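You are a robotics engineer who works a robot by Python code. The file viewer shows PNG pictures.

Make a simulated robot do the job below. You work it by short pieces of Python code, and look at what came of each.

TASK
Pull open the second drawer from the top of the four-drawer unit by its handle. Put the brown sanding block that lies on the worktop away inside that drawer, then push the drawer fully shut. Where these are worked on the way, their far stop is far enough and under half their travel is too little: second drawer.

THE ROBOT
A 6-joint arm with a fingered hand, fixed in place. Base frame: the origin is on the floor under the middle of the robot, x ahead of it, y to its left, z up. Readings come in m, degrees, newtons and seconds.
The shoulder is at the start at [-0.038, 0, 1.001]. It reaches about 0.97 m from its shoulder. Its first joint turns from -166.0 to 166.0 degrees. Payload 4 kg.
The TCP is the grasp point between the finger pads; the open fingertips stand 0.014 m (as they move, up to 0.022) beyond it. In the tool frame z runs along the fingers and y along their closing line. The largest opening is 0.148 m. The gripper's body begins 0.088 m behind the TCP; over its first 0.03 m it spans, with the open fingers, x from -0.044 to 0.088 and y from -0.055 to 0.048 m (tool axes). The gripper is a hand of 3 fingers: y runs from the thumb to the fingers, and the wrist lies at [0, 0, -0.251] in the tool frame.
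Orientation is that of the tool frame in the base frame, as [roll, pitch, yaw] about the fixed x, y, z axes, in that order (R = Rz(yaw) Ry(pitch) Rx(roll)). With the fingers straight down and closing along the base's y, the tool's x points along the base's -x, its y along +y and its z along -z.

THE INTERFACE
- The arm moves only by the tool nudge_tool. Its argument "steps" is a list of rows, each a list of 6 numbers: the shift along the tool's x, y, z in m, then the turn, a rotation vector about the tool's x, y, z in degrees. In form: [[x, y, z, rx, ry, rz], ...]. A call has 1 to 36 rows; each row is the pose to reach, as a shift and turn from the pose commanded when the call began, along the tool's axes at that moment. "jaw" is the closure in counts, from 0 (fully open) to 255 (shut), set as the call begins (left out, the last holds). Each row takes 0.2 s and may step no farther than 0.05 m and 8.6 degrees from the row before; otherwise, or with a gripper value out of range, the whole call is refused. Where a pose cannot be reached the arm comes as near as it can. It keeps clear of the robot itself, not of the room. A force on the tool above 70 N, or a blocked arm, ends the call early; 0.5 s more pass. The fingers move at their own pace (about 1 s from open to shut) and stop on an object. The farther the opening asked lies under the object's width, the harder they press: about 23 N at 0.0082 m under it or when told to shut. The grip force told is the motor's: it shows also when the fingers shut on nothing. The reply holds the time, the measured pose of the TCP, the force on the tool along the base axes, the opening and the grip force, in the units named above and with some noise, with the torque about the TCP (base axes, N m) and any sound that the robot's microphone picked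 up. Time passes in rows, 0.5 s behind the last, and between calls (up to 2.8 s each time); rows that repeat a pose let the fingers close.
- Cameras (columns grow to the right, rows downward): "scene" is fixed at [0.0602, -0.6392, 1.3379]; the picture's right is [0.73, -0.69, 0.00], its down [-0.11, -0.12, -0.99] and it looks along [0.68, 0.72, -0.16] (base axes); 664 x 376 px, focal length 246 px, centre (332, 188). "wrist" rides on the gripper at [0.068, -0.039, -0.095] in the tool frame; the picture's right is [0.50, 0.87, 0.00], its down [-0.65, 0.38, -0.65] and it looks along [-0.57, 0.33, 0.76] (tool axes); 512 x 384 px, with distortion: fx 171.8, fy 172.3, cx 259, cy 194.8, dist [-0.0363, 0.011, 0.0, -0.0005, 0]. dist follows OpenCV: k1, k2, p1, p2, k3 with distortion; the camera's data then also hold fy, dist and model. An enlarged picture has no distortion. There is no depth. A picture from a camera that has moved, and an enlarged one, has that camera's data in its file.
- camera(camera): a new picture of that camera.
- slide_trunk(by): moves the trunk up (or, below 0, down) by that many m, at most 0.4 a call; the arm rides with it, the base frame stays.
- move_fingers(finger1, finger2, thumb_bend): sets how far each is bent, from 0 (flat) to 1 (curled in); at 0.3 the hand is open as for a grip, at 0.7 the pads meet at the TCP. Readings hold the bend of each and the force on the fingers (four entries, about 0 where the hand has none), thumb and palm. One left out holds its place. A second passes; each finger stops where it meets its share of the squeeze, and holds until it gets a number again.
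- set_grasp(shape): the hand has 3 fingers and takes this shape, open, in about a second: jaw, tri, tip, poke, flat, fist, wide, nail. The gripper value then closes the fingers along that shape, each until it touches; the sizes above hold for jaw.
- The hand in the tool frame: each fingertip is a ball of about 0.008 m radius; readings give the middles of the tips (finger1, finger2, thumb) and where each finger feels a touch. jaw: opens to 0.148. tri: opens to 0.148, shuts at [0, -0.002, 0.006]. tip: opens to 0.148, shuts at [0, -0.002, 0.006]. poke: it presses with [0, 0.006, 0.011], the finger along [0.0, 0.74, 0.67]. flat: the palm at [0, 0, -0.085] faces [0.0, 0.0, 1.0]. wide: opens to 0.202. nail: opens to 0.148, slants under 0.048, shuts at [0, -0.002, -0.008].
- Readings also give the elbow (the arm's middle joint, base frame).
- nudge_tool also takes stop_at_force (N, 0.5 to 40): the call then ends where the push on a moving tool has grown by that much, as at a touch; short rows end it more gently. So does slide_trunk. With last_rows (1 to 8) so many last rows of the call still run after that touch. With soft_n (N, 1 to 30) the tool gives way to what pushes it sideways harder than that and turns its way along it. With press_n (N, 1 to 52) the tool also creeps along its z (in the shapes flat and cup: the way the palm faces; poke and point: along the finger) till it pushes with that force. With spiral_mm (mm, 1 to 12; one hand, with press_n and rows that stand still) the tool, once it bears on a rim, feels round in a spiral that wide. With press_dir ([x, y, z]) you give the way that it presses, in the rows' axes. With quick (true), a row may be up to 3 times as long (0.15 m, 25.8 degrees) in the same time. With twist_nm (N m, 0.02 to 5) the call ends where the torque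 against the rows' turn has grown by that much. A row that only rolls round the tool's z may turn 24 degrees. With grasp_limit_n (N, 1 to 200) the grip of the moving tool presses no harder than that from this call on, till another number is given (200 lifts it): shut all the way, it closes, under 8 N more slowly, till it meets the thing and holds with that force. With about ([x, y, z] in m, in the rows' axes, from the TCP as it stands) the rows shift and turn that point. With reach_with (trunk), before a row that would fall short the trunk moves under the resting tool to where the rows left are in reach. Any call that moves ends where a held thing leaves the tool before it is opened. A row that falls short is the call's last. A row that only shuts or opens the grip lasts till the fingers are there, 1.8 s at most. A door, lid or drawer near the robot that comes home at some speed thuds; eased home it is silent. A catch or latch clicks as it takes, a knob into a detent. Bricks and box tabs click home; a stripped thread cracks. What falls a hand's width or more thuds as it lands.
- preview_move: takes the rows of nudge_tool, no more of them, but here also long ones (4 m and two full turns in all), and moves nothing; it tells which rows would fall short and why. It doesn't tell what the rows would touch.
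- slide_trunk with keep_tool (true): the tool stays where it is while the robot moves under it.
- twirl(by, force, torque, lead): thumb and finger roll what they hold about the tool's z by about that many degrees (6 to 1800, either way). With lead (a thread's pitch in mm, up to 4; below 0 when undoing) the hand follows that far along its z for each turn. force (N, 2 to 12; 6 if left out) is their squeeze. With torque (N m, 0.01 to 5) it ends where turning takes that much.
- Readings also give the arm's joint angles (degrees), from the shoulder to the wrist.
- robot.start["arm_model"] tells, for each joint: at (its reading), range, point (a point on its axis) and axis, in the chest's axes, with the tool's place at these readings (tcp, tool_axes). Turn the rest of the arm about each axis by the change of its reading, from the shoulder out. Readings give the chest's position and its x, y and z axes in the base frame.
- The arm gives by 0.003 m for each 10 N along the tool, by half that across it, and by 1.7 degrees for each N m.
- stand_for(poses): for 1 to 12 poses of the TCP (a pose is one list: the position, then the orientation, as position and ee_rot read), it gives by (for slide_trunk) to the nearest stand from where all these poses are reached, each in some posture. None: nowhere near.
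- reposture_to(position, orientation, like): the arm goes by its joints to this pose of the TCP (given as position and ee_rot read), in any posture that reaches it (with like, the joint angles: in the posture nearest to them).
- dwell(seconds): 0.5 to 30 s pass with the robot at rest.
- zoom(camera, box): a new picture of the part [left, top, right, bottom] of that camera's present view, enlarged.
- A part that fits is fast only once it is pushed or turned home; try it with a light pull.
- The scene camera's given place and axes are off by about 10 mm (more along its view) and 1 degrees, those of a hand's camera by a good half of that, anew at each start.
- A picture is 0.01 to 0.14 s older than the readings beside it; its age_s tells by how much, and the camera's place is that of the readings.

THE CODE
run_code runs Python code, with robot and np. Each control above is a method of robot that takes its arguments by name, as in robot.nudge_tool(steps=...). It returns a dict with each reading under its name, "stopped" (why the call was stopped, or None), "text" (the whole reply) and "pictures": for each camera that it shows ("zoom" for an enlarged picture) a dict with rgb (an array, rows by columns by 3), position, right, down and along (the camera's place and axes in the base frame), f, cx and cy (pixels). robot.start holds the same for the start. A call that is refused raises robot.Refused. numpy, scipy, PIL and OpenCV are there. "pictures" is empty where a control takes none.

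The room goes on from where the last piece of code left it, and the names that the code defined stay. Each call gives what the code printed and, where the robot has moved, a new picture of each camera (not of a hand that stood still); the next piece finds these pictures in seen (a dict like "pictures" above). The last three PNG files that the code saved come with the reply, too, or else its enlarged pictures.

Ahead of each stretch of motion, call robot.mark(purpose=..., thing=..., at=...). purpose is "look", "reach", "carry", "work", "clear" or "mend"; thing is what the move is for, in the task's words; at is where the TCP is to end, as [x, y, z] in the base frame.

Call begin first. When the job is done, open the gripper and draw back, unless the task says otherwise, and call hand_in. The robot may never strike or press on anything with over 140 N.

Request:
begin()

```text
The code runs in /workdir/runs/start0.
time: 0.0
position: [0.2509, 0.4312, 1.1528]
ee_rot: [180.0, 0.1, 179.9]
ft_force: [-0.5, 1.0, 0.7]
torque: [-0.02, -0.03, 0.01]
opening: 0.1479
grasp_force: 0.0
shape: jaw
bend: [0.3, 0.3, 0.3]
finger forces: [0.0, 0.0, 0.0, 0.0, 0.0, 0.0]
fingertips: [[0.0709, 0.0404, 0.0054], [-0.0713, 0.041, 0.0064], [0.0001, -0.082, 0.0054]]
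joint angles: [-64.7, 17.0, 0.0, 61.6, -10.3, 96.4, -26.9]
elbow: [0.0915, 0.1324, 1.3276]
trunk travel left (down, up): [-0.15, 0.167]
chest position: [-0.0671, -0.0009, 1.0066]
chest axes: [[0.9806, -0.0002, -0.196], [0.0002, 1.0, 0.0], [0.196, 0.0, 0.9806]]
at 0 s; pictures: scene, wrist
```

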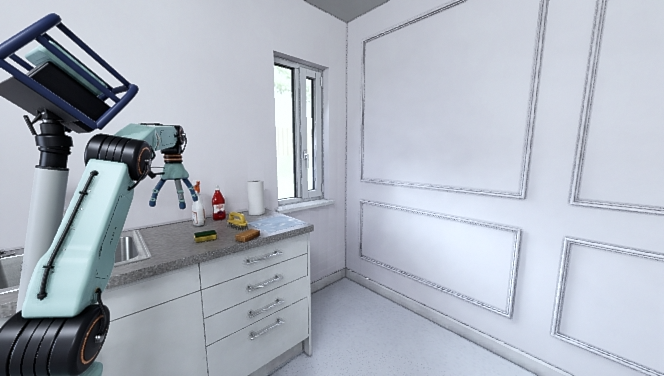

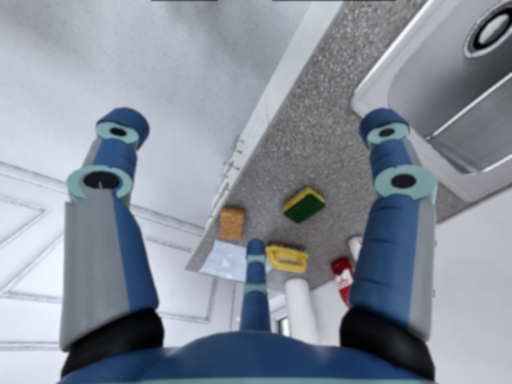

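```python
import numpy as np
from PIL import Image
print(robot.start.keys())
for k,v in robot.start.items():
    if k not in('pictures','text'): print(k,v)
for c,p in robot.start['pictures'].items():
    print(c,{k:v for k,v in p.items() if k!='rgb'})
z=robot.zoom(camera='scene',box=[180,170,330,270])
print(z['text'])
Z1=z['pictures']['zoom']; print({k:v for k,v in Z1.items() if k!='rgb'}, Z1['rgb'].shape)
Image.fromarray(Z1['rgb']).save('z1.png')
z=robot.zoom(camera='scene',box=[180,225,330,376])
Z2=z['pictures']['zoom']; print({k:v for k,v in Z2.items() if k!='rgb'}, Z2['rgb'].shape)
Image.fromarray(Z2['rgb']).save('z2.png')
z=robot.zoom(camera='wrist',box=[170,120,350,300])
Z3=z['pictures']['zoom']; print({k:v for k,v in Z3.items() if k!='rgb'}, Z3['rgb'].shape)
Image.fromarray(Z3['rgb']).save('z3.png')
```

```text
dict_keys(['stopped', 'text', 'time', 'position', 'ee_rot', 'ft_force', 'torque', 'opening', 'grasp_force', 'shape', 'bend', 'finger forces', 'fingertips', 'joint angles', 'elbow', 'trunk travel left (down, up)', 'chest position', 'chest axes', 'pictures', 'arm_model'])
stopped None
time 0.0
position [0.2509, 0.4312, 1.1528]
ee_rot [180.0, 0.1, 179.9]
ft_force [-0.5, 1.0, 0.7]
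torque [-0.02, -0.03, 0.01]
opening 0.1479
grasp_force 0.0
shape jaw
bend [0.3, 0.3, 0.3]
finger forces [0.0, 0.0, 0.0, 0.0, 0.0, 0.0]
fingertips [[0.0709, 0.0404, 0.0054], [-0.0713, 0.041, 0.0064], [0.0001, -0.082, 0.0054]]
joint angles [-64.7, 17.0, 0.0, 61.6, -10.3, 96.4, -26.9]
elbow [0.0915, 0.1324, 1.3276]
trunk travel left (down, up) [-0.15, 0.167]
chest position [-0.0671, -0.0009, 1.0066]
chest axes [[0.9806, -0.0002, -0.196], [0.0002, 1.0, 0.0], [0.196, 0.0, 0.9806]]
arm_model {'at': [-64.68, 16.96, 0.0, 61.65, -10.3, 96.35, -26.87], 'range': [[-164.0, 164.0], [-84.0, 118.0], [0.0, 0.0], [2.0, 147.0], [-164.0, 164.0], [-115.0, 115.0], [-172.0, 172.0]], 'point': [[0.03, 0.0, -0.1675], [0.03, 0.0, 0.0], [0.044, 0.0296, 0.1074], [0.0923, 0.1316, 0.347], [0.1354, 0.2228, 0.4061], [0.2339, 0.4311, 0.4525], [0.2477, 0.4311, 0.3839]], 'axis': [[0.0, 0.0, -1.0], [-0.904, 0.4276, 0.0], [0.0, 0.0, 0.0], [-0.904, 0.4276, 0.0], [0.4192, 0.8862, 0.1975], [-0.8743, 0.4526, -0.1753], [0.1968, 0.0005, -0.9804]], 'slides': [False, False, False, False, False, False, False], 'tcp': [0.2833, 0.4312, 0.2068], 'tool_axes': [[-0.9804, 0.0007, -0.1968], [0.0006, 1.0, 0.0006], [0.1968, 0.0005, -0.9804]]}
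scene {'position': array([ 0.0602, -0.6392,  1.3379]), 'right': array([ 0.7283, -0.6853,  0.    ]), 'down': array([-0.1084, -0.1151, -0.9874]), 'along': array([ 0.6767,  0.7191, -0.1581]), 'f': 245.5, 'cx': 332.0, 'cy': 188.0, 'age_s': 0.047}
wrist {'position': array([0.1822, 0.3931, 1.2493]), 'right': array([-4.998e-01,  8.662e-01, -3.000e-04]), 'down': array([0.655 , 0.3781, 0.6542]), 'along': array([ 0.5668,  0.3267, -0.7563]), 'f': 171.8, 'cx': 259.0, 'cy': 194.8, 'fy': 172.3, 'dist': array([-0.0363,  0.011 ,  0.    , -0.0005,  0.    ]), 'model': 'radial', 'age_s': 0.043}
3.76 times; it has an f, cx and cy of its own
{'position': array([ 0.0602, -0.6392,  1.3379]), 'right': array([ 0.7283, -0.6853,  0.    ]), 'down': array([-0.1084, -0.1151, -0.9874]), 'along': array([ 0.6767,  0.7191, -0.1581]), 'f': 923.0, 'cx': 621.5, 'cy': 67.7, 'age_s': 0.047} (376, 664, 3)
{'position': array([ 0.0602, -0.6392,  1.3379]), 'right': array([ 0.7283, -0.6853,  0.    ]), 'down': array([-0.1084, -0.1151, -0.9874]), 'along': array([ 0.6767,  0.7191, -0.1581]), 'f': 611.2, 'cx': 523.7, 'cy': -92.1, 'age_s': 0.047} (376, 664, 3)
{'position': array([0.1822, 0.3931, 1.2493]), 'right': array([-4.998e-01,  8.662e-01, -3.000e-04]), 'down': array([0.655 , 0.3781, 0.6542]), 'along': array([ 0.5668,  0.3267, -0.7563]), 'f': 360.9, 'cx': 253.4, 'cy': 159.1, 'age_s': 0.043} (384, 512, 3)
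at 0 s; pictures: z1.png, z2.png, z3.png
```

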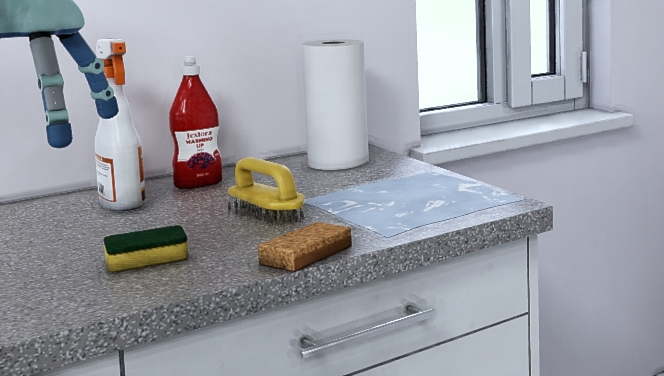

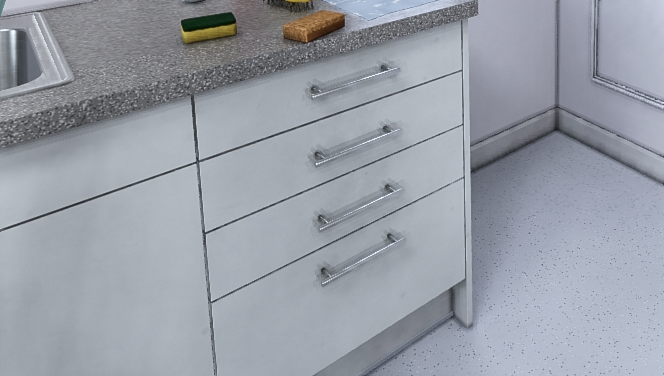

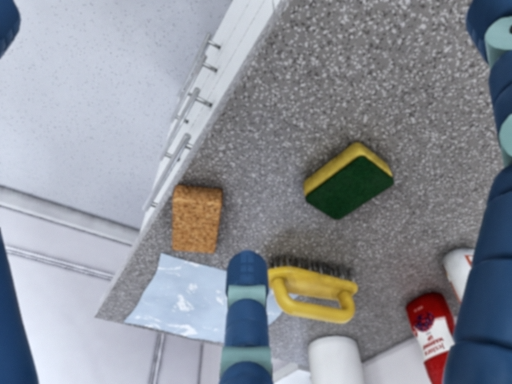

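```python
def zoom(cam,box,name,up=1.5):
    z=robot.zoom(camera=cam,box=box)['pictures']['zoom']
    im=Image.fromarray(z['rgb'])
    if up!=1:
        w,h=im.size
        im=im.resize((int(w*up),int(h*up)),Image.LANCZOS)
        z=dict(z); z['f']=z['f']*up; z['cx']=(z['cx']+.5)*up-.5; z['cy']=(z['cy']+.5)*up-.5; z['rgb']=np.array(im)
    im.save(name)
    print(name,{k:v for k,v in z.items() if k!='rgb'}, z['rgb'].shape)
    return z
S1=zoom('scene',[210,212,320,274],'s1.png',2)
S2=zoom('scene',[200,262,310,324],'s2.png',2)
W1=zoom('wrist',[185,125,285,285-20],'w1.png',2)
```

```text
s1.png {'position': array([ 0.0602, -0.6392,  1.3379]), 'right': array([ 0.7283, -0.6853,  0.    ]), 'down': array([-0.1084, -0.1151, -0.9874]), 'along': array([ 0.6767,  0.7191, -0.1581]), 'f': 2963.4, 'cx': 1473.3, 'cy': -287.5, 'age_s': 0.047} (752, 1328, 3)
s2.png {'position': array([ 0.0602, -0.6392,  1.3379]), 'right': array([ 0.7283, -0.6853,  0.    ]), 'down': array([-0.1084, -0.1151, -0.9874]), 'along': array([ 0.6767,  0.7191, -0.1581]), 'f': 2963.4, 'cx': 1594.1, 'cy': -891.1, 'age_s': 0.047} (752, 1328, 3)
w1.png {'position': array([0.1822, 0.3931, 1.2493]), 'right': array([-4.998e-01,  8.662e-01, -3.000e-04]), 'down': array([0.655 , 0.3781, 0.6542]), 'along': array([ 0.5668,  0.3267, -0.7563]), 'f': 935.0, 'cx': 644.5, 'cy': 383.1, 'age_s': 0.043} (768, 1024, 3)
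at 0 s; pictures: s1.png, s2.png, w1.png
```

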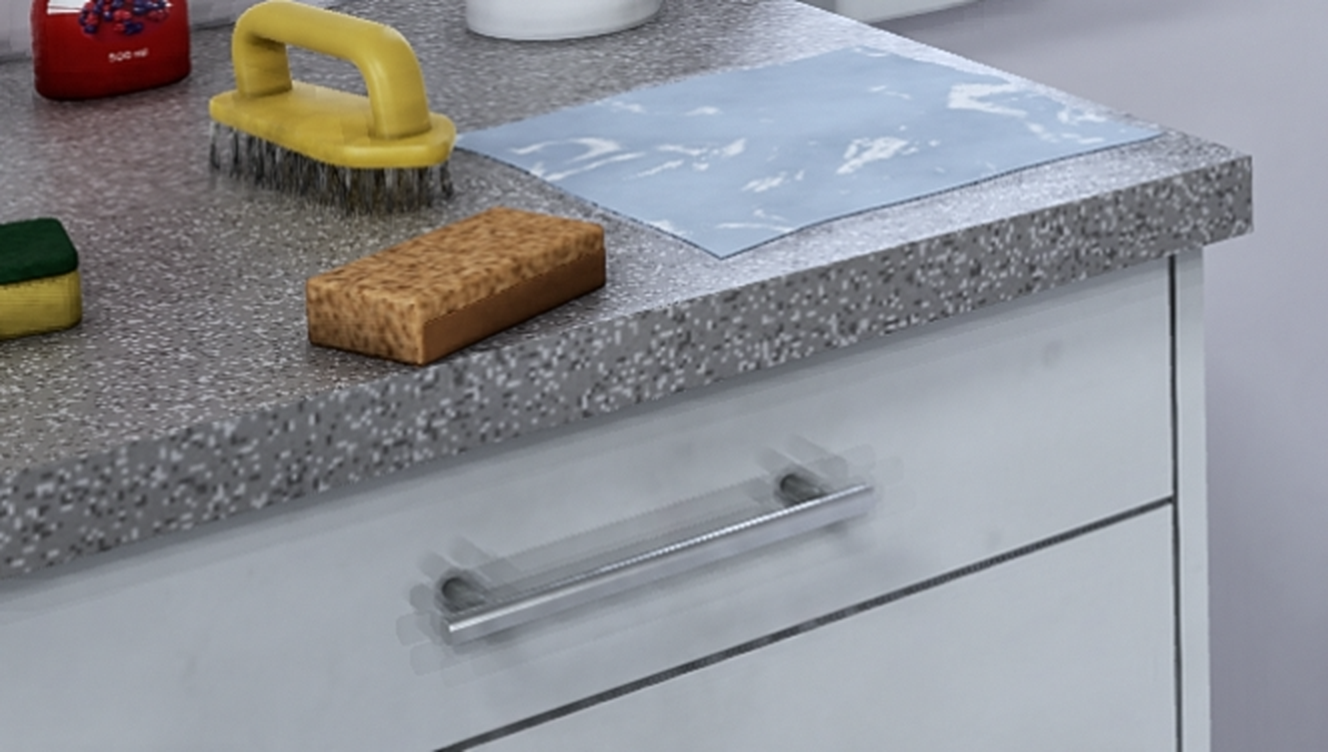

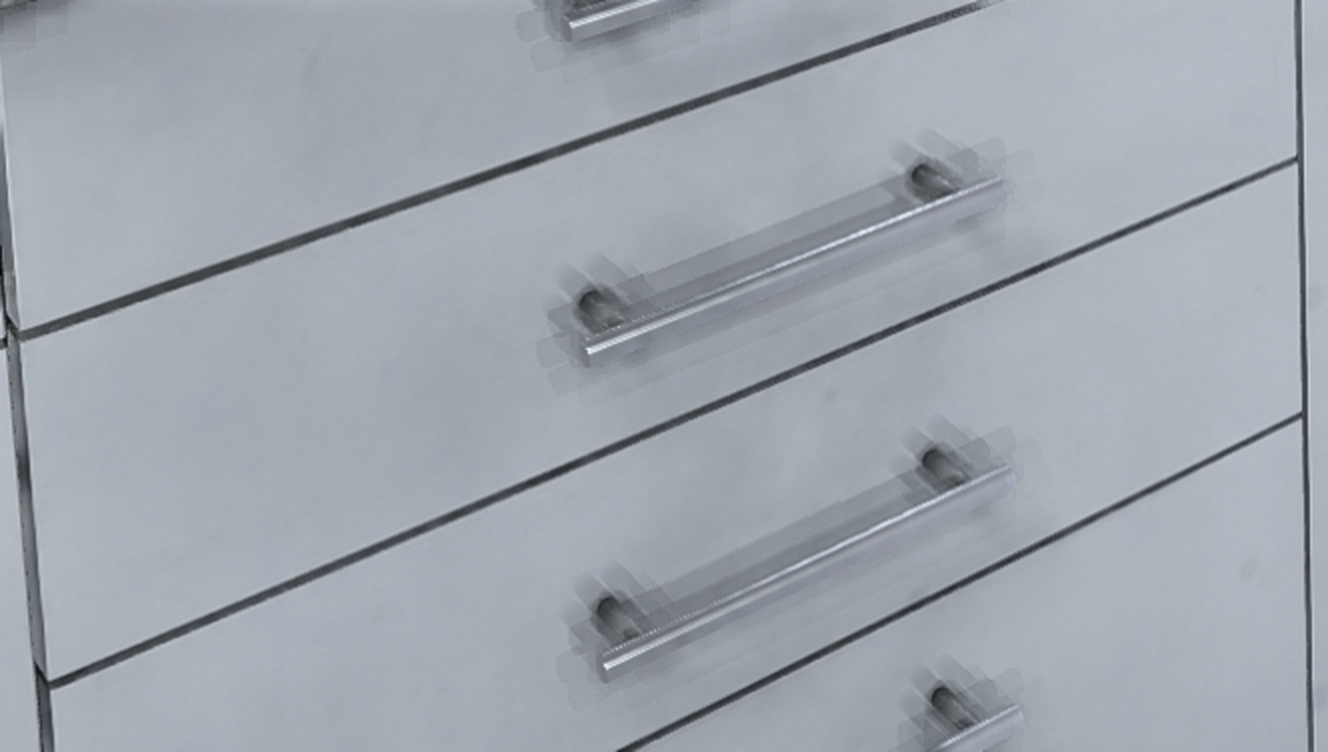

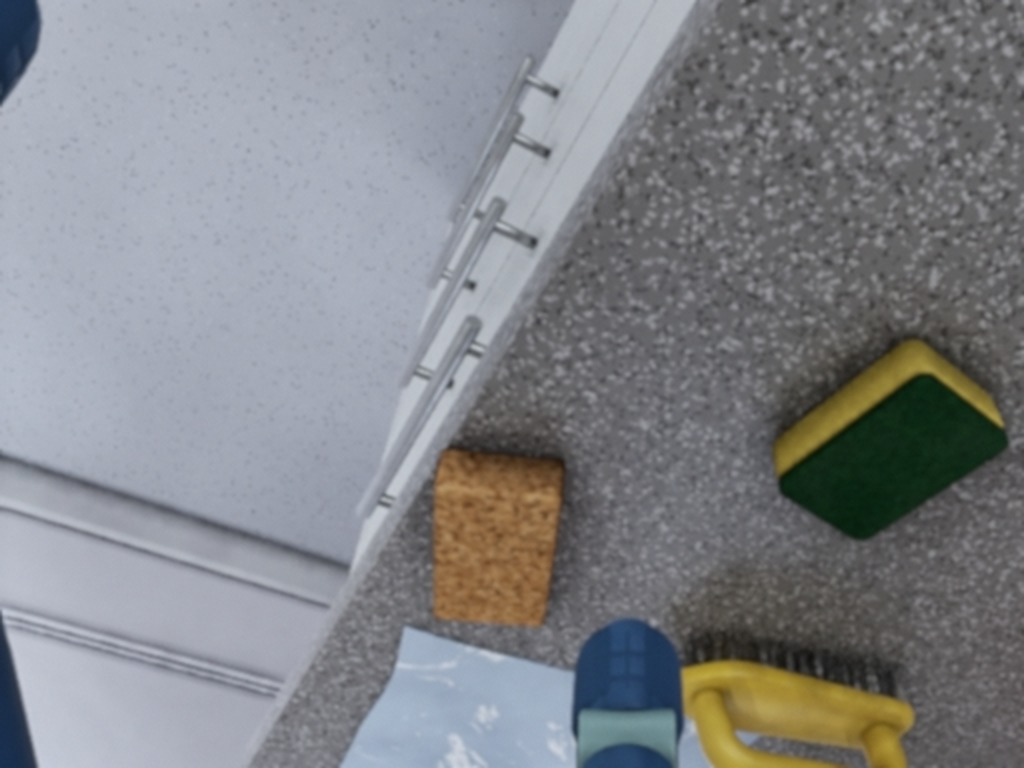

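```python
import cv2
from scipy.spatial.transform import Rotation as Rot
np.set_printoptions(precision=4,suppress=True)
def ray(p,u,v):
    if 'dist' in p:
        K=np.array([[p['f'],0,p['cx']],[0,p['fy'],p['cy']],[0,0,1]])
        x,y=cv2.undistortPoints(np.array([[[u,v]]],float),K,np.array(p['dist']))[0,0]
    else:
        x=(u-p['cx'])/p['f']; y=(v-p['cy'])/p['f']
    d=x*np.array(p['right'])+y*np.array(p['down'])+np.array(p['along'])
    return np.array(p['position']),d/np.linalg.norm(d)
def tri(*obs):
    A=np.zeros((3,3));b=np.zeros(3);rs=[ray(*o) for o in obs]
    for o,d in rs:
        M=np.eye(3)-np.outer(d,d);A+=M;b+=M@o
    X=np.linalg.solve(A,b)
    return X,[round(float(np.linalg.norm(np.cross(X-o,d))),4) for o,d in rs]
def onplane(p,u,v,ax,val):
    o,d=ray(p,u,v); return o+d*(val-o[ax])/d[ax]
def proj(p,X):
    r=np.array(X)-p['position']; z=r@p['along']
    x,y=r@p['right']/z,r@p['down']/z
    if 'dist' in p:
        k1,k2,p1,p2,k3=p['dist']; r2=x*x+y*y; s=1+k1*r2+k2*r2*r2
        x,y=x*s+2*p1*x*y+p2*(r2+2*x*x), y*s+p1*(r2+2*y*y)+2*p2*x*y
        return np.array([p['cx']+p['f']*x,p['cy']+p['fy']*y])
    return np.array([p['cx']+p['f']*x,p['cy']+p['f']*y])
pts={
'blk near front bot':((S1,422,365),(W1,445,451)),
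'blk near back bot':((S1,309,343),(W1,565,460)),
'blk near back top':((S1,308,281),(W1,560,495)),
'blk far front top':((S1,605,224),(W1,434,618)),
'blk far back top':((S1,497,207),(W1,543,625)),
'cloth corner':((S1,721,259),(W1,405,628)),
'h1 near':((S1,448,628),(W1,473,320)),
'h1 far':((S1,868,497),(W1,362,515)),
'h2 near':((S2,587,352),(W1,499,202)),
'h2 far':((S2,1003,190),(W1,405,385)),
'h2 post near base':((S2,592,303),(W1,534,242)),
'h3 near':((S2,603,668),(W1,518,117)),
'h3 far':((S2,1012,478),(W1,433,285)),
'h3 post near base':((S2,610,610),(W1,548,153)),
'top corner':((S1,1251,156),(Z3,95,317)),
}
for k,v in pts.items(): print(k,*tri(*v))
```

```text
blk near front bot [0.5343 0.4768 0.8948] [0.006, 0.006]
blk near back bot [0.5121 0.5361 0.8924] [0.0051, 0.0051]
blk near back top [0.5123 0.5349 0.9189] [0.0045, 0.0045]
blk far front top [0.6349 0.5157 0.9226] [0.0075, 0.0075]
blk far back top [0.6136 0.5751 0.9201] [0.0071, 0.0071]
cloth corner [0.689  0.5133 0.896 ] [0.0093, 0.0093]
h1 near [0.5377 0.4764 0.7792] [0.0042, 0.0042]
h1 far [0.7377 0.475  0.7815] [0.0098, 0.0098]
h2 near [0.5377 0.4757 0.634 ] [0.0046, 0.0046]
h2 far [0.7418 0.479  0.6309] [0.0078, 0.0078]
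h2 post near base [0.5574 0.5137 0.6316] [0.0048, 0.0048]
h3 near [0.5375 0.4754 0.4893] [0.0055, 0.0055]
h3 far [0.7401 0.4773 0.485 ] [0.0067, 0.0067]
h3 post near base [0.5574 0.5131 0.4859] [0.0047, 0.0047]
top corner [0.9596 0.4741 0.8964] [0.0113, 0.0113]
at 0 s; pictures: none, as the robot has not moved
```

```python
def Rof(e): return Rot.from_euler('xyz',e,degrees=True).as_matrix()
def Eof(R): return Rot.from_matrix(R).as_euler('xyz',degrees=True)
def rot(ax,deg): return Rot.from_rotvec(np.radians(deg)*np.array(ax,float)/np.linalg.norm(ax)).as_matrix()
R0=Rof([180,0,180])
def Rh(pitch,yaw=0): # pitch below horizontal, yaw toward +x
    return rot([0,0,1],-yaw)@rot([1,0,0],90-pitch)@R0
def P(p,R): return [float(x) for x in p]+[float(x) for x in Eof(R)]
for pitch in (0,15,30,45):
  for yaw in (0,10,20):
    for x in (0.64,):
        R=Rh(pitch,yaw)
        try:
            r=robot.stand_for(poses=[P([x,0.484,0.632],R),P([x,0.3,0.632],R),P([x,0.13,0.632],R)])
            print(pitch,yaw,x,r['text'])
        except robot.Refused as e: print(pitch,yaw,'ref',e)
S3=zoom('scene',[130,140,230,220],'s3.png',2)
S4=zoom('scene',[0,0,664,376],'s4.png',2)
```

```text
0 0 0.64 by: None
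0 10 0.64 by: None
0 20 0.64 by: -0.1
15 0 0.64 by: None
15 10 0.64 by: None
15 20 0.64 by: -0.1
30 0 0.64 by: None
30 10 0.64 by: None
30 20 0.64 by: -0.1
45 0 0.64 by: None
45 10 0.64 by: None
45 20 0.64 by: -0.1
s3.png {'position': array([ 0.0602, -0.6392,  1.3379]), 'right': array([ 0.7283, -0.6853,  0.    ]), 'down': array([-0.1084, -0.1151, -0.9874]), 'along': array([ 0.6767,  0.7191, -0.1581]), 'f': 2307.4, 'cx': 2093.3, 'cy': 451.7, 'age_s': 0.047} (752, 1328, 3)
s4.png {'position': array([ 0.0602, -0.6392,  1.3379]), 'right': array([ 0.7283, -0.6853,  0.    ]), 'down': array([-0.1084, -0.1151, -0.9874]), 'along': array([ 0.6767,  0.7191, -0.1581]), 'f': 491.0, 'cx': 664.5, 'cy': 376.5, 'age_s': 0.047} (752, 1328, 3)
at 0 s; pictures: scene, wrist, s3.png, s4.png
```

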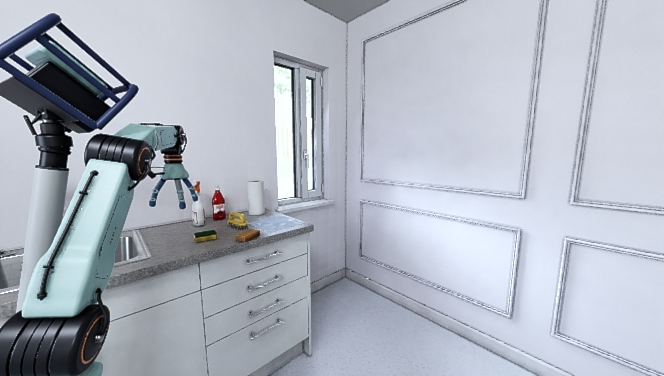

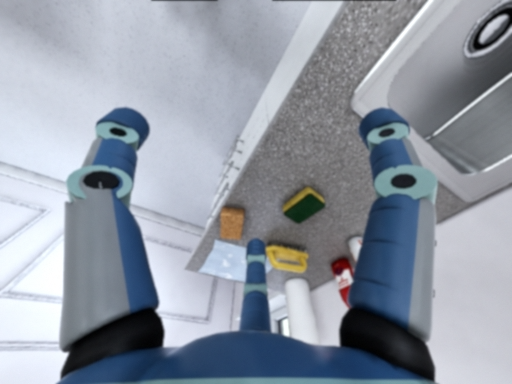

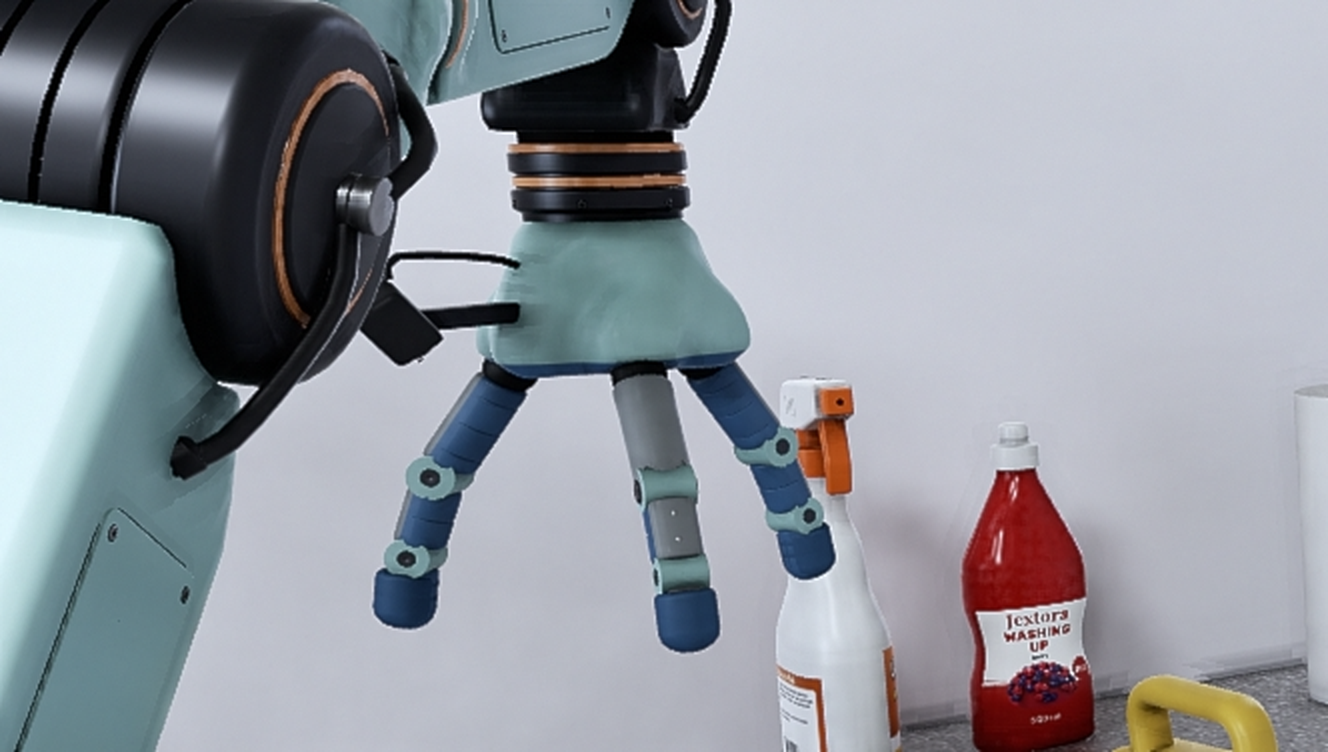

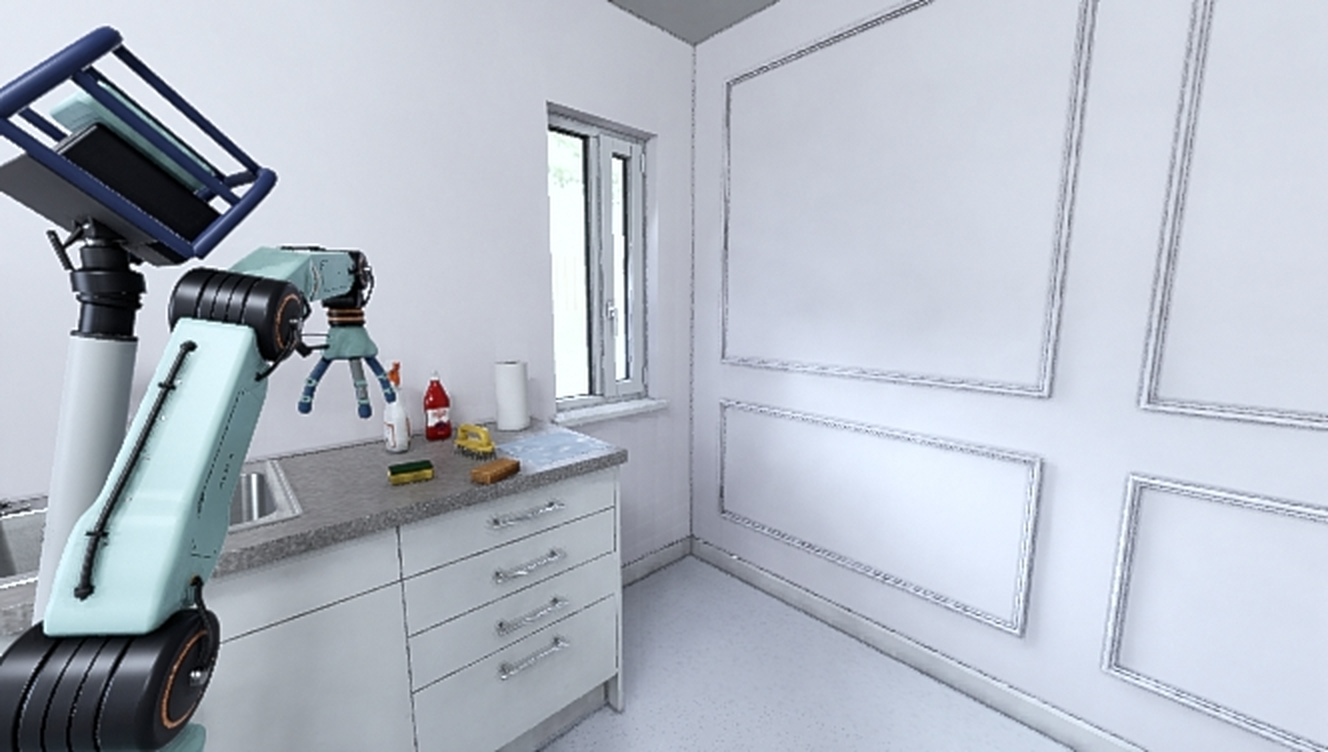

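```python
st=robot.start
p0=np.array(st['position']);Rs=Rof(st['ee_rot'])
for t in st['fingertips']:
    X=p0+Rs@np.array(t); print(X,proj(S3,X), proj(st['pictures']['wrist'],X))
print('cam',proj(S3,st['pictures']['wrist']['position']))
for x in (0.58,0.60,0.62):
  for pitch in (0,20,40):
    out=[]
    for yaw in (0,5,10,15):
        R=Rh(pitch,yaw)
        r=robot.stand_for(poses=[P([x,0.484,0.632],R),P([x,0.3,0.632],R),P([x,0.13,0.632],R)])
        out.append((yaw,r['text']))
    print(x,pitch,out)
```

```text
[0.1801 0.4717 1.1473] [384.5203 571.7685] [373.7185 130.9133]
[0.3223 0.4721 1.1465] [785.3049 526.5256] [257.5189 245.8596]
[0.2507 0.3492 1.1474] [664.3578 594.1301] [138.9767 130.7951]
cam [391.8682 329.1393]
0.58 0 [(0, 'by: None'), (5, 'by: -0.1'), (10, 'by: -0.1'), (15, 'by: -0.1')]
0.58 20 [(0, 'by: -0.1'), (5, 'by: -0.1'), (10, 'by: -0.1'), (15, 'by: -0.1')]
0.58 40 [(0, 'by: -0.1'), (5, 'by: -0.1'), (10, 'by: -0.1'), (15, 'by: -0.1')]
0.6 0 [(0, 'by: None'), (5, 'by: None'), (10, 'by: -0.1'), (15, 'by: -0.1')]
0.6 20 [(0, 'by: None'), (5, 'by: -0.1'), (10, 'by: -0.1'), (15, 'by: -0.1')]
0.6 40 [(0, 'by: None'), (5, 'by: -0.1'), (10, 'by: -0.1'), (15, 'by: -0.1')]
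0.62 0 [(0, 'by: None'), (5, 'by: None'), (10, 'by: None'), (15, 'by: -0.1')]
0.62 20 [(0, 'by: None'), (5, 'by: None'), (10, 'by: -0.1'), (15, 'by: -0.1')]
0.62 40 [(0, 'by: None'), (5, 'by: None'), (10, 'by: -0.1'), (15, 'by: -0.1')]
at 0 s; pictures: scene, wrist
```

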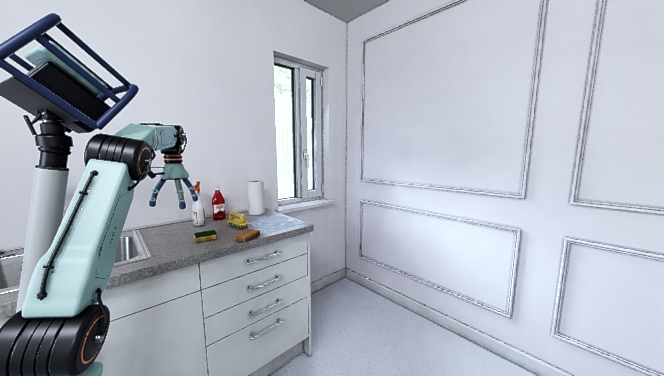

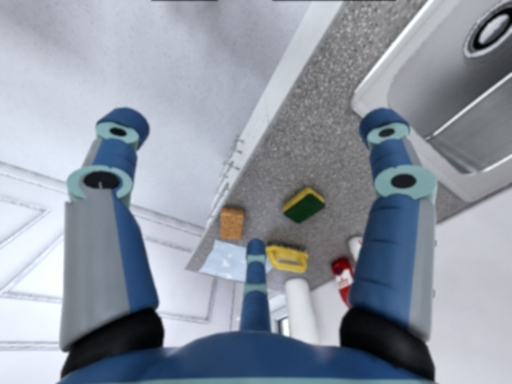

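```python
from scipy.optimize import least_squares
from scipy.ndimage import map_coordinates
def darkline(p,a,b,w=6,n=25):
    g=cv2.GaussianBlur(cv2.cvtColor(p['rgb'],cv2.COLOR_RGB2GRAY).astype(float),(0,0),1.0)
    a=np.array(a,float);b=np.array(b,float);d=(b-a)/np.linalg.norm(b-a);nn=np.array([-d[1],d[0]])
    s=np.linspace(-w,w,8*w+1);Q=[]
    for t in np.linspace(0,1,n):
        c=a+t*(b-a);q=c+s[:,None]*nn
        v=map_coordinates(g,[q[:,1],q[:,0]],order=1);Q.append(q[np.argmin(v)])
    Q=np.array(Q);vx,vy,x0,y0=cv2.fitLine(Q.astype(np.float32),cv2.DIST_HUBER,0.5,.01,.01).ravel()
    dd=np.array([vx,vy]);c=np.array([x0,y0])
    e=(Q-c)@np.array([-vy,vx])
    return [c+dd*((a-c)@dd),c+dd*((b-c)@dd)],np.median(abs(e))
L={}
L['gap12']=(S2,)+darkline(S2,(30,333),(940,20))
L['gap23']=(S2,)+darkline(S2,(60,682),(1290,162))
L['gap34']=(S2,)+darkline(S2,(630,746),(1295,417))
L['right']=(S2,)+darkline(S2,(1298,10),(1310,740))
L['left']=(S4,)+darkline(S4,(399,535),(416,745),w=4)
L['corner']=(S4,)+darkline(S4,(694,50),(691,530),w=4)
L['skirt']=(S4,)+darkline(S4,(700,557),(1050,741),w=4)
for k,v in L.items(): print(k,v[1:])
W2=zoom('wrist',[200,0,380,200],'w2.png',2)
S5=zoom('scene',[330,0,664,376],'s5.png',2)
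```

```text
gap12 ([array([ 30.7857, 335.2498]), array([939.2959,  17.9838])], np.float64(0.5583478655188706))
gap23 ([array([ 59.2943, 680.3243]), array([1289.9916,  161.9801])], np.float64(0.2461764825438877))
gap34 ([array([630.4145, 746.8362]), array([1295.1785,  417.3603])], np.float64(0.1552567619914739))
right ([array([1297.9404,   10.001 ]), array([1310.0504,  739.9992])], np.float64(0.05959527954564692))
left ([array([397.9174, 535.0912]), array([415.6041, 745.0334])], np.float64(0.24189778339965703))
corner ([array([693.5111,  49.9969]), array([690.4591, 529.9966])], np.float64(0.47426038372259643))
skirt ([array([699.513, 557.955]), array([1051.7463,  737.5755])], np.float64(0.1846608160282174))
w2.png {'position': array([0.1822, 0.3931, 1.2493]), 'right': array([-0.4998,  0.8662, -0.0003]), 'down': array([0.655 , 0.3781, 0.6542]), 'along': array([ 0.5668,  0.3267, -0.7563]), 'f': 642.8, 'cx': 392.1, 'cy': 748.7, 'age_s': 0.043} (768, 1024, 3)
s5.png {'position': array([ 0.0602, -0.6392,  1.3379]), 'right': array([ 0.7283, -0.6853,  0.    ]), 'down': array([-0.1084, -0.1151, -0.9874]), 'along': array([ 0.6767,  0.7191, -0.1581]), 'f': 491.0, 'cx': 664.5, 'cy': 376.5, 'age_s': 0.047} (752, 1328, 3)
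at 0 s; pictures: w2.png, s5.png
```

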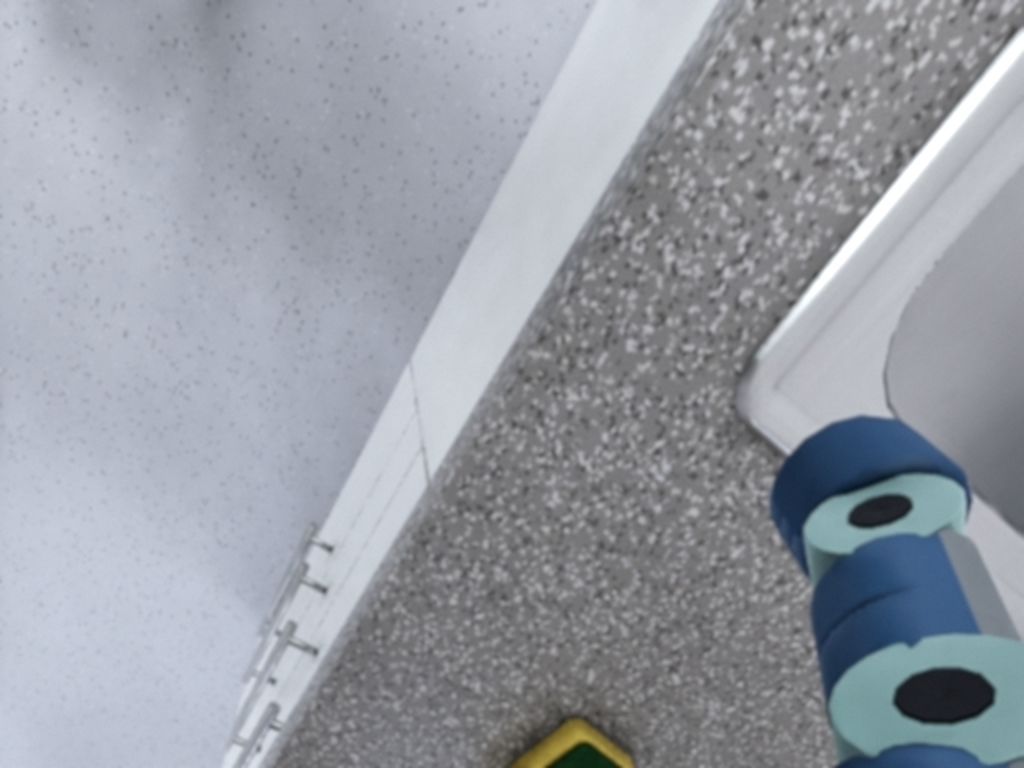

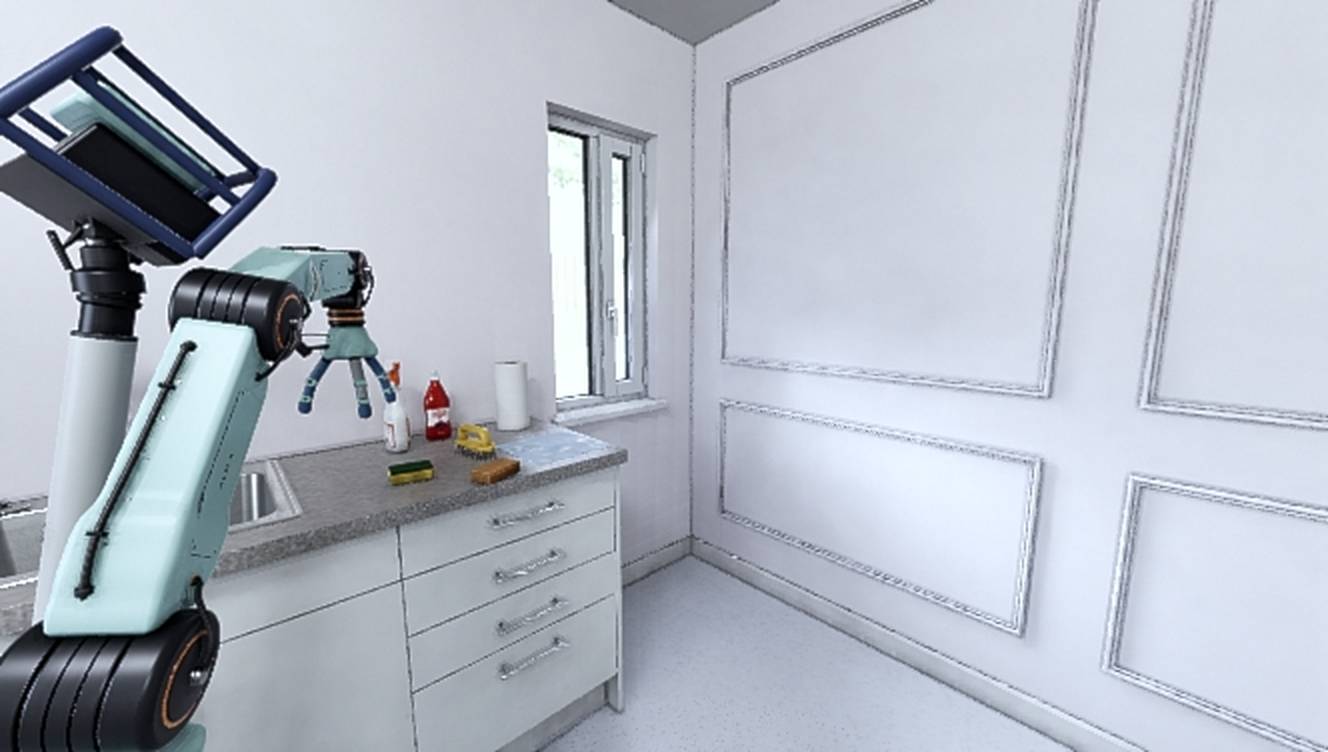

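```python
def corr(p,c):
    B=np.array([p['right'],p['down'],p['along']]).T
    U,_,Vt=np.linalg.svd(B);B=U@Vt
    B2=B@Rot.from_rotvec(np.radians(c[3:6])).as_matrix()
    q=dict(p);q['position']=np.array(p['position'])+B@c[:3];q['right'],q['down'],q['along']=B2.T
    return q
def isscene(p): return abs(p['position'][1]+0.6392)<1e-3
init=dict(psi=0,hx0=.5377,hx1=.74,hy=.476,hz1=.78,hz2=.632,hz3=.487,fy=.513,xl=.38,xr=.9,g12=.705,g23=.56,g34=.415,top=.9,px0=.557,px1=.72,
          bx=.573,by=.526,bpsi=20,bl=.11,bw=.063,bh=.027,cx=.689,cy=.513,tx=.96,ty=.48)
def K(v,x,y,z): 
    return rot([0,0,1],v['psi'])@(np.array([x,y,z])-[.64,.5,0])+[.64,.5,0]
def Bk(v,a,b,c): return rot([0,0,1],v['bpsi'])@np.array([a*v['bl']/2,b*v['bw']/2,c*v['bh']])+[v['bx'],v['by'],v['top']]
PO=[ # picture,u,v,point,sigma px
(S1,422,365,lambda v:Bk(v,-1,-1,0),3),(W1,445,451,lambda v:Bk(v,-1,-1,0),5),
(S1,309,343,lambda v:Bk(v,-1,1,0),3),(W1,565,460,lambda v:Bk(v,-1,1,0),4),
(S1,307,280,lambda v:Bk(v,-1,1,1),3),(S1,605,222,lambda v:Bk(v,1,-1,1),3),(W1,433,619,lambda v:Bk(v,1,-1,1),3),
(S1,606,283,lambda v:Bk(v,1,-1,0),3),
(S1,497,206,lambda v:Bk(v,1,1,1),5),(W1,544,626,lambda v:Bk(v,1,1,1),3),
(S1,721,259,lambda v:np.array([v['cx'],v['cy'],v['top']+.001]),3),(W1,405,628,lambda v:np.array([v['cx'],v['cy'],v['top']+.001]),3),
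(S1,1251,156,lambda v:K(v,v['tx'],v['ty'],v['top']),3),(Z3,95,317,lambda v:K(v,v['tx'],v['ty'],v['top']),2),
(S1,448,628,lambda v:K(v,v['hx0'],v['hy'],v['hz1']),4),(W1,473,320,lambda v:K(v,v['hx0'],v['hy'],v['hz1']),3),
(S1,868,497,lambda v:K(v,v['hx1'],v['hy'],v['hz1']),4),(W1,362,515,lambda v:K(v,v['hx1'],v['hy'],v['hz1']),5),
(S2,587,352,lambda v:K(v,v['hx0'],v['hy'],v['hz2']),4),(W1,499,202,lambda v:K(v,v['hx0'],v['hy'],v['hz2']),3),
(S2,1003,190,lambda v:K(v,v['hx1'],v['hy'],v['hz2']),4),(W1,405,385,lambda v:K(v,v['hx1'],v['hy'],v['hz2']),5),
(S2,603,668,lambda v:K(v,v['hx0'],v['hy'],v['hz3']),4),(W1,518,117,lambda v:K(v,v['hx0'],v['hy'],v['hz3']),3),
(S2,1012,478,lambda v:K(v,v['hx1'],v['hy'],v['hz3']),4),(W1,433,285,lambda v:K(v,v['hx1'],v['hy'],v['hz3']),5),
(S2,592,303,lambda v:K(v,v['px0'],v['fy'],v['hz2']),4),(W1,534,242,lambda v:K(v,v['px0'],v['fy'],v['hz2']),3),
(S2,610,610,lambda v:K(v,v['px0'],v['fy'],v['hz3']),4),(W1,548,153,lambda v:K(v,v['px0'],v['fy'],v['hz3']),3),
(S2,922,177,lambda v:K(v,v['px1'],v['fy'],v['hz2']),4),
]
tipsW=[p0+Rs@np.array(t) for t in ([.071,.041,.006],[-.071,.041,.006],[0,-.082,.006])]
PO+= [(S3,405,609,lambda v:tipsW[0],4),(S3,808,561,lambda v:tipsW[1],4),(S3,688,633,lambda v:tipsW[2],4)]
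LO=[ # picture, two pixels, two 3D points, sigma
(*L['gap12'][:2],lambda v:(K(v,.4,v['fy'],v['g12']),K(v,.9,v['fy'],v['g12'])),1.5),
(*L['gap23'][:2],lambda v:(K(v,.4,v['fy'],v['g23']),K(v,.9,v['fy'],v['g23'])),1.5),
(*L['gap34'][:2],lambda v:(K(v,.4,v['fy'],v['g34']),K(v,.9,v['fy'],v['g34'])),1.5),
(*L['right'][:2],lambda v:(K(v,v['xr'],v['fy'],.3),K(v,v['xr'],v['fy'],.8)),1.5),
(*L['left'][:2],lambda v:(K(v,v['xl'],v['fy'],.3),K(v,v['xl'],v['fy'],.8)),1),
(W2,[np.array([411,362]),np.array([431,490])],lambda v:(K(v,v['xl'],v['fy'],.3),K(v,v['xl'],v['fy'],.8)),2),
]
DO=[(*L['corner'][:2],lambda v:np.array([0,0,1.]),0.1),(*L['skirt'][:2],lambda v:rot([0,0,1],v['psi'])@[0,1,0],0.15),
    (W2,[np.array([718,0]),np.array([275,750])],lambda v:rot([0,0,1],v['psi'])@[1,0,0],0.3),
    (W2,[np.array([596,0]),np.array([330,510])],lambda v:rot([0,0,1],v['psi'])@[1,0,0],0.3)]
def solve(verbose=True):
    keys=list(init)
    def res(x):
        cs,cw=x[:6],x[6:12];v=dict(zip(keys,x[12:]));r=[]
        cache={}
        def C(p):
            if id(p) not in cache: cache[id(p)]=corr(p,cs if isscene(p) else cw)
            return cache[id(p)]
        r+=list(cs/[.007,.007,.012,.8,.8,.8]);r+=list(cw/[.004,.004,.005,.5,.5,.5])
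        for p,u,w,f,s in PO: r+=list((proj(C(p),f(v))-[u,w])/s)
        for p,ab,f,s in LO:
            A,B=[proj(C(p),X) for X in f(v)];d=(B-A)/np.linalg.norm(B-A)
            r+=[((q-A)@[-d[1],d[0]])/s for q in ab]
        for p,ab,f,s in DO:
            n=np.cross(ray(C(p),*ab[0])[1],ray(C(p),*ab[1])[1]);n/=np.linalg.norm(n)
            r.append(np.degrees(n@f(v))/s)
        return np.array(r)
    s=least_squares(res,np.r_[np.zeros(12),[init[k] for k in keys]],loss='soft_l1',f_scale=2,x_scale='jac')
    sd=np.sqrt(np.diag(np.linalg.pinv(s.jac.T@s.jac)))
    v=dict(zip(keys,s.x[12:]))
    if verbose:
        print('scene',s.x[:6],'wrist',s.x[6:12]);print({k:(round(float(v[k]),4),round(float(e),4)) for k,e in zip(keys,sd[12:])});print(np.round(s.fun,1))
    return s.x[:6],s.x[6:12],v
cs,cw,V=solve()
```

```text
scene [-0.0027 -0.0017  0.003   0.7703 -0.382   0.0408] wrist [-0.0011  0.0007  0.002   0.2497  0.1466  0.2313]
{'psi': (-0.0604, 0.3242), 'hx0': (0.5249, 0.0038), 'hx1': (0.7204, 0.0058), 'hy': (0.473, 0.0062), 'hz1': (0.8011, 0.0044), 'hz2': (0.659, 0.0057), 'hz3': (0.5175, 0.0071), 'fy': (0.5087, 0.0066), 'xl': (0.3219, 0.0025), 'xr': (0.9158, 0.0079), 'g12': (0.7312, 0.005), 'g23': (0.5906, 0.0064), 'g34': (0.4495, 0.0078), 'top': (0.9142, 0.0031), 'px0': (0.5432, 0.0041), 'px1': (0.7002, 0.0059), 'bx': (0.5575, 0.0039), 'by': (0.519, 0.0058), 'bpsi': (21.6013, 0.767), 'bl': (0.106, 0.0019), 'bw': (0.0603, 0.0013), 'bh': (0.0268, 0.0011), 'cx': (0.6701, 0.0052), 'cy': (0.5074, 0.0062), 'tx': (0.9368, 0.0081), 'ty': (0.4704, 0.0066)}
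[-0.4 -0.2  0.3  1.  -0.5  0.1 -0.3  0.2  0.4  0.5  0.3  0.5 -0.   0.3
 -0.2 -0.4  0.3 -0.1 -0.3  0.2 -0.3 -0.3 -0.2  0.7  0.6 -0.1  0.4  0.5
 -0.1 -0.1  0.   0.6  0.  -0.8 -0.1 -0.6 -0.1 -0.3 -0.4  0.1  0.1  0.5
 -0.   0.7  0.7 -0.4  0.5 -0.5  0.1  0.5  0.3 -0.  -0.4 -0.2 -0.5 -0.4
  0.4  0.3  0.4 -0.5 -0.3 -0.3 -0.3  0.1  0.1 -0.1  0.   0.1 -0.2 -0.1
  0.1  0.  -0.1 -0.3  0.7  0.1 -0.4  0.1 -0.2 -0.2  0.5 -0.6 -0.2  0.3
  0.1 -0.1  0.1 -0.1  0.4  0.2  0.2 -0.8  0.1 -0.1  1.4 -1.2]
at 0 s; pictures: none, as the robot has not moved
```

```python
def sf(poses): return robot.stand_for(poses=poses)['text'][4:]
for x in (0.60,0.622):
  for pitch in (0,15,30):
    out=[]
    for yaw in (0,5,10):
        R=Rh(pitch,yaw)
        out.append((yaw,sf([P([x,0.48,0.659],R)]),sf([P([x,0.48,0.659],R),P([x,0.25,0.659],R),P([x,0.06,0.659],R)])))
    print(x,pitch,out)
def Rb(tilt,yaw=21.6,tilt2=0): # tilt: fingers lean along the block's length (away from robot); tilt2: toward +y
    return rot([0,0,1],yaw)@rot([0,1,0],-tilt)@rot([1,0,0],tilt2)@R0
for tilt in (0,10,20,30,40):
    out=[]
    for t2 in (0,15,30):
        R=Rb(tilt,21.6,t2)
        out.append((t2,sf([P([0.553,0.53,0.93],R)]),sf([P([0.553,0.53,0.93],R),P([0.53,0.49,0.99],R)]),sf([P([0.553,0.53,0.93],R),P([0.53,0.49,0.99],R),P([0.6,0.48,0.659],Rh(15,5))])))
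    print(tilt,out)
```

```text
0.6 0 [(0, 'None', 'None'), (5, '-0.1', '-0.1'), (10, '-0.1', '-0.1')]
0.6 15 [(0, '-0.1', '-0.1'), (5, '-0.1', '-0.1'), (10, '-0.1', '-0.1')]
0.6 30 [(0, '-0.1', '-0.1'), (5, '-0.1', '-0.1'), (10, '-0.1', '-0.1')]
0.622 0 [(0, 'None', 'None'), (5, 'None', 'None'), (10, '-0.1', '-0.1')]
0.622 15 [(0, 'None', 'None'), (5, '-0.1', '-0.1'), (10, '-0.1', '-0.1')]
0.622 30 [(0, 'None', 'None'), (5, '-0.1', '-0.1'), (10, '-0.1', '-0.1')]
0 [(0, 'None', 'None', 'None'), (15, 'None', 'None', 'None'), (30, 'None', 'None', 'None')]
10 [(0, 'None', 'None', 'None'), (15, 'None', 'None', 'None'), (30, 'None', 'None', 'None')]
20 [(0, 'None', 'None', 'None'), (15, 'None', 'None', 'None'), (30, '0.1', '0.1', 'None')]
30 [(0, '0.1', '0.1', 'None'), (15, '0.1', '0.1', 'None'), (30, '0.1', '0.1', '-0.1')]
40 [(0, '0.1', '0.1', '-0.1'), (15, '0.1', '0.1', '-0.1'), (30, '0.1', '0.1', '-0.1')]
at 0 s; pictures: scene, wrist
```

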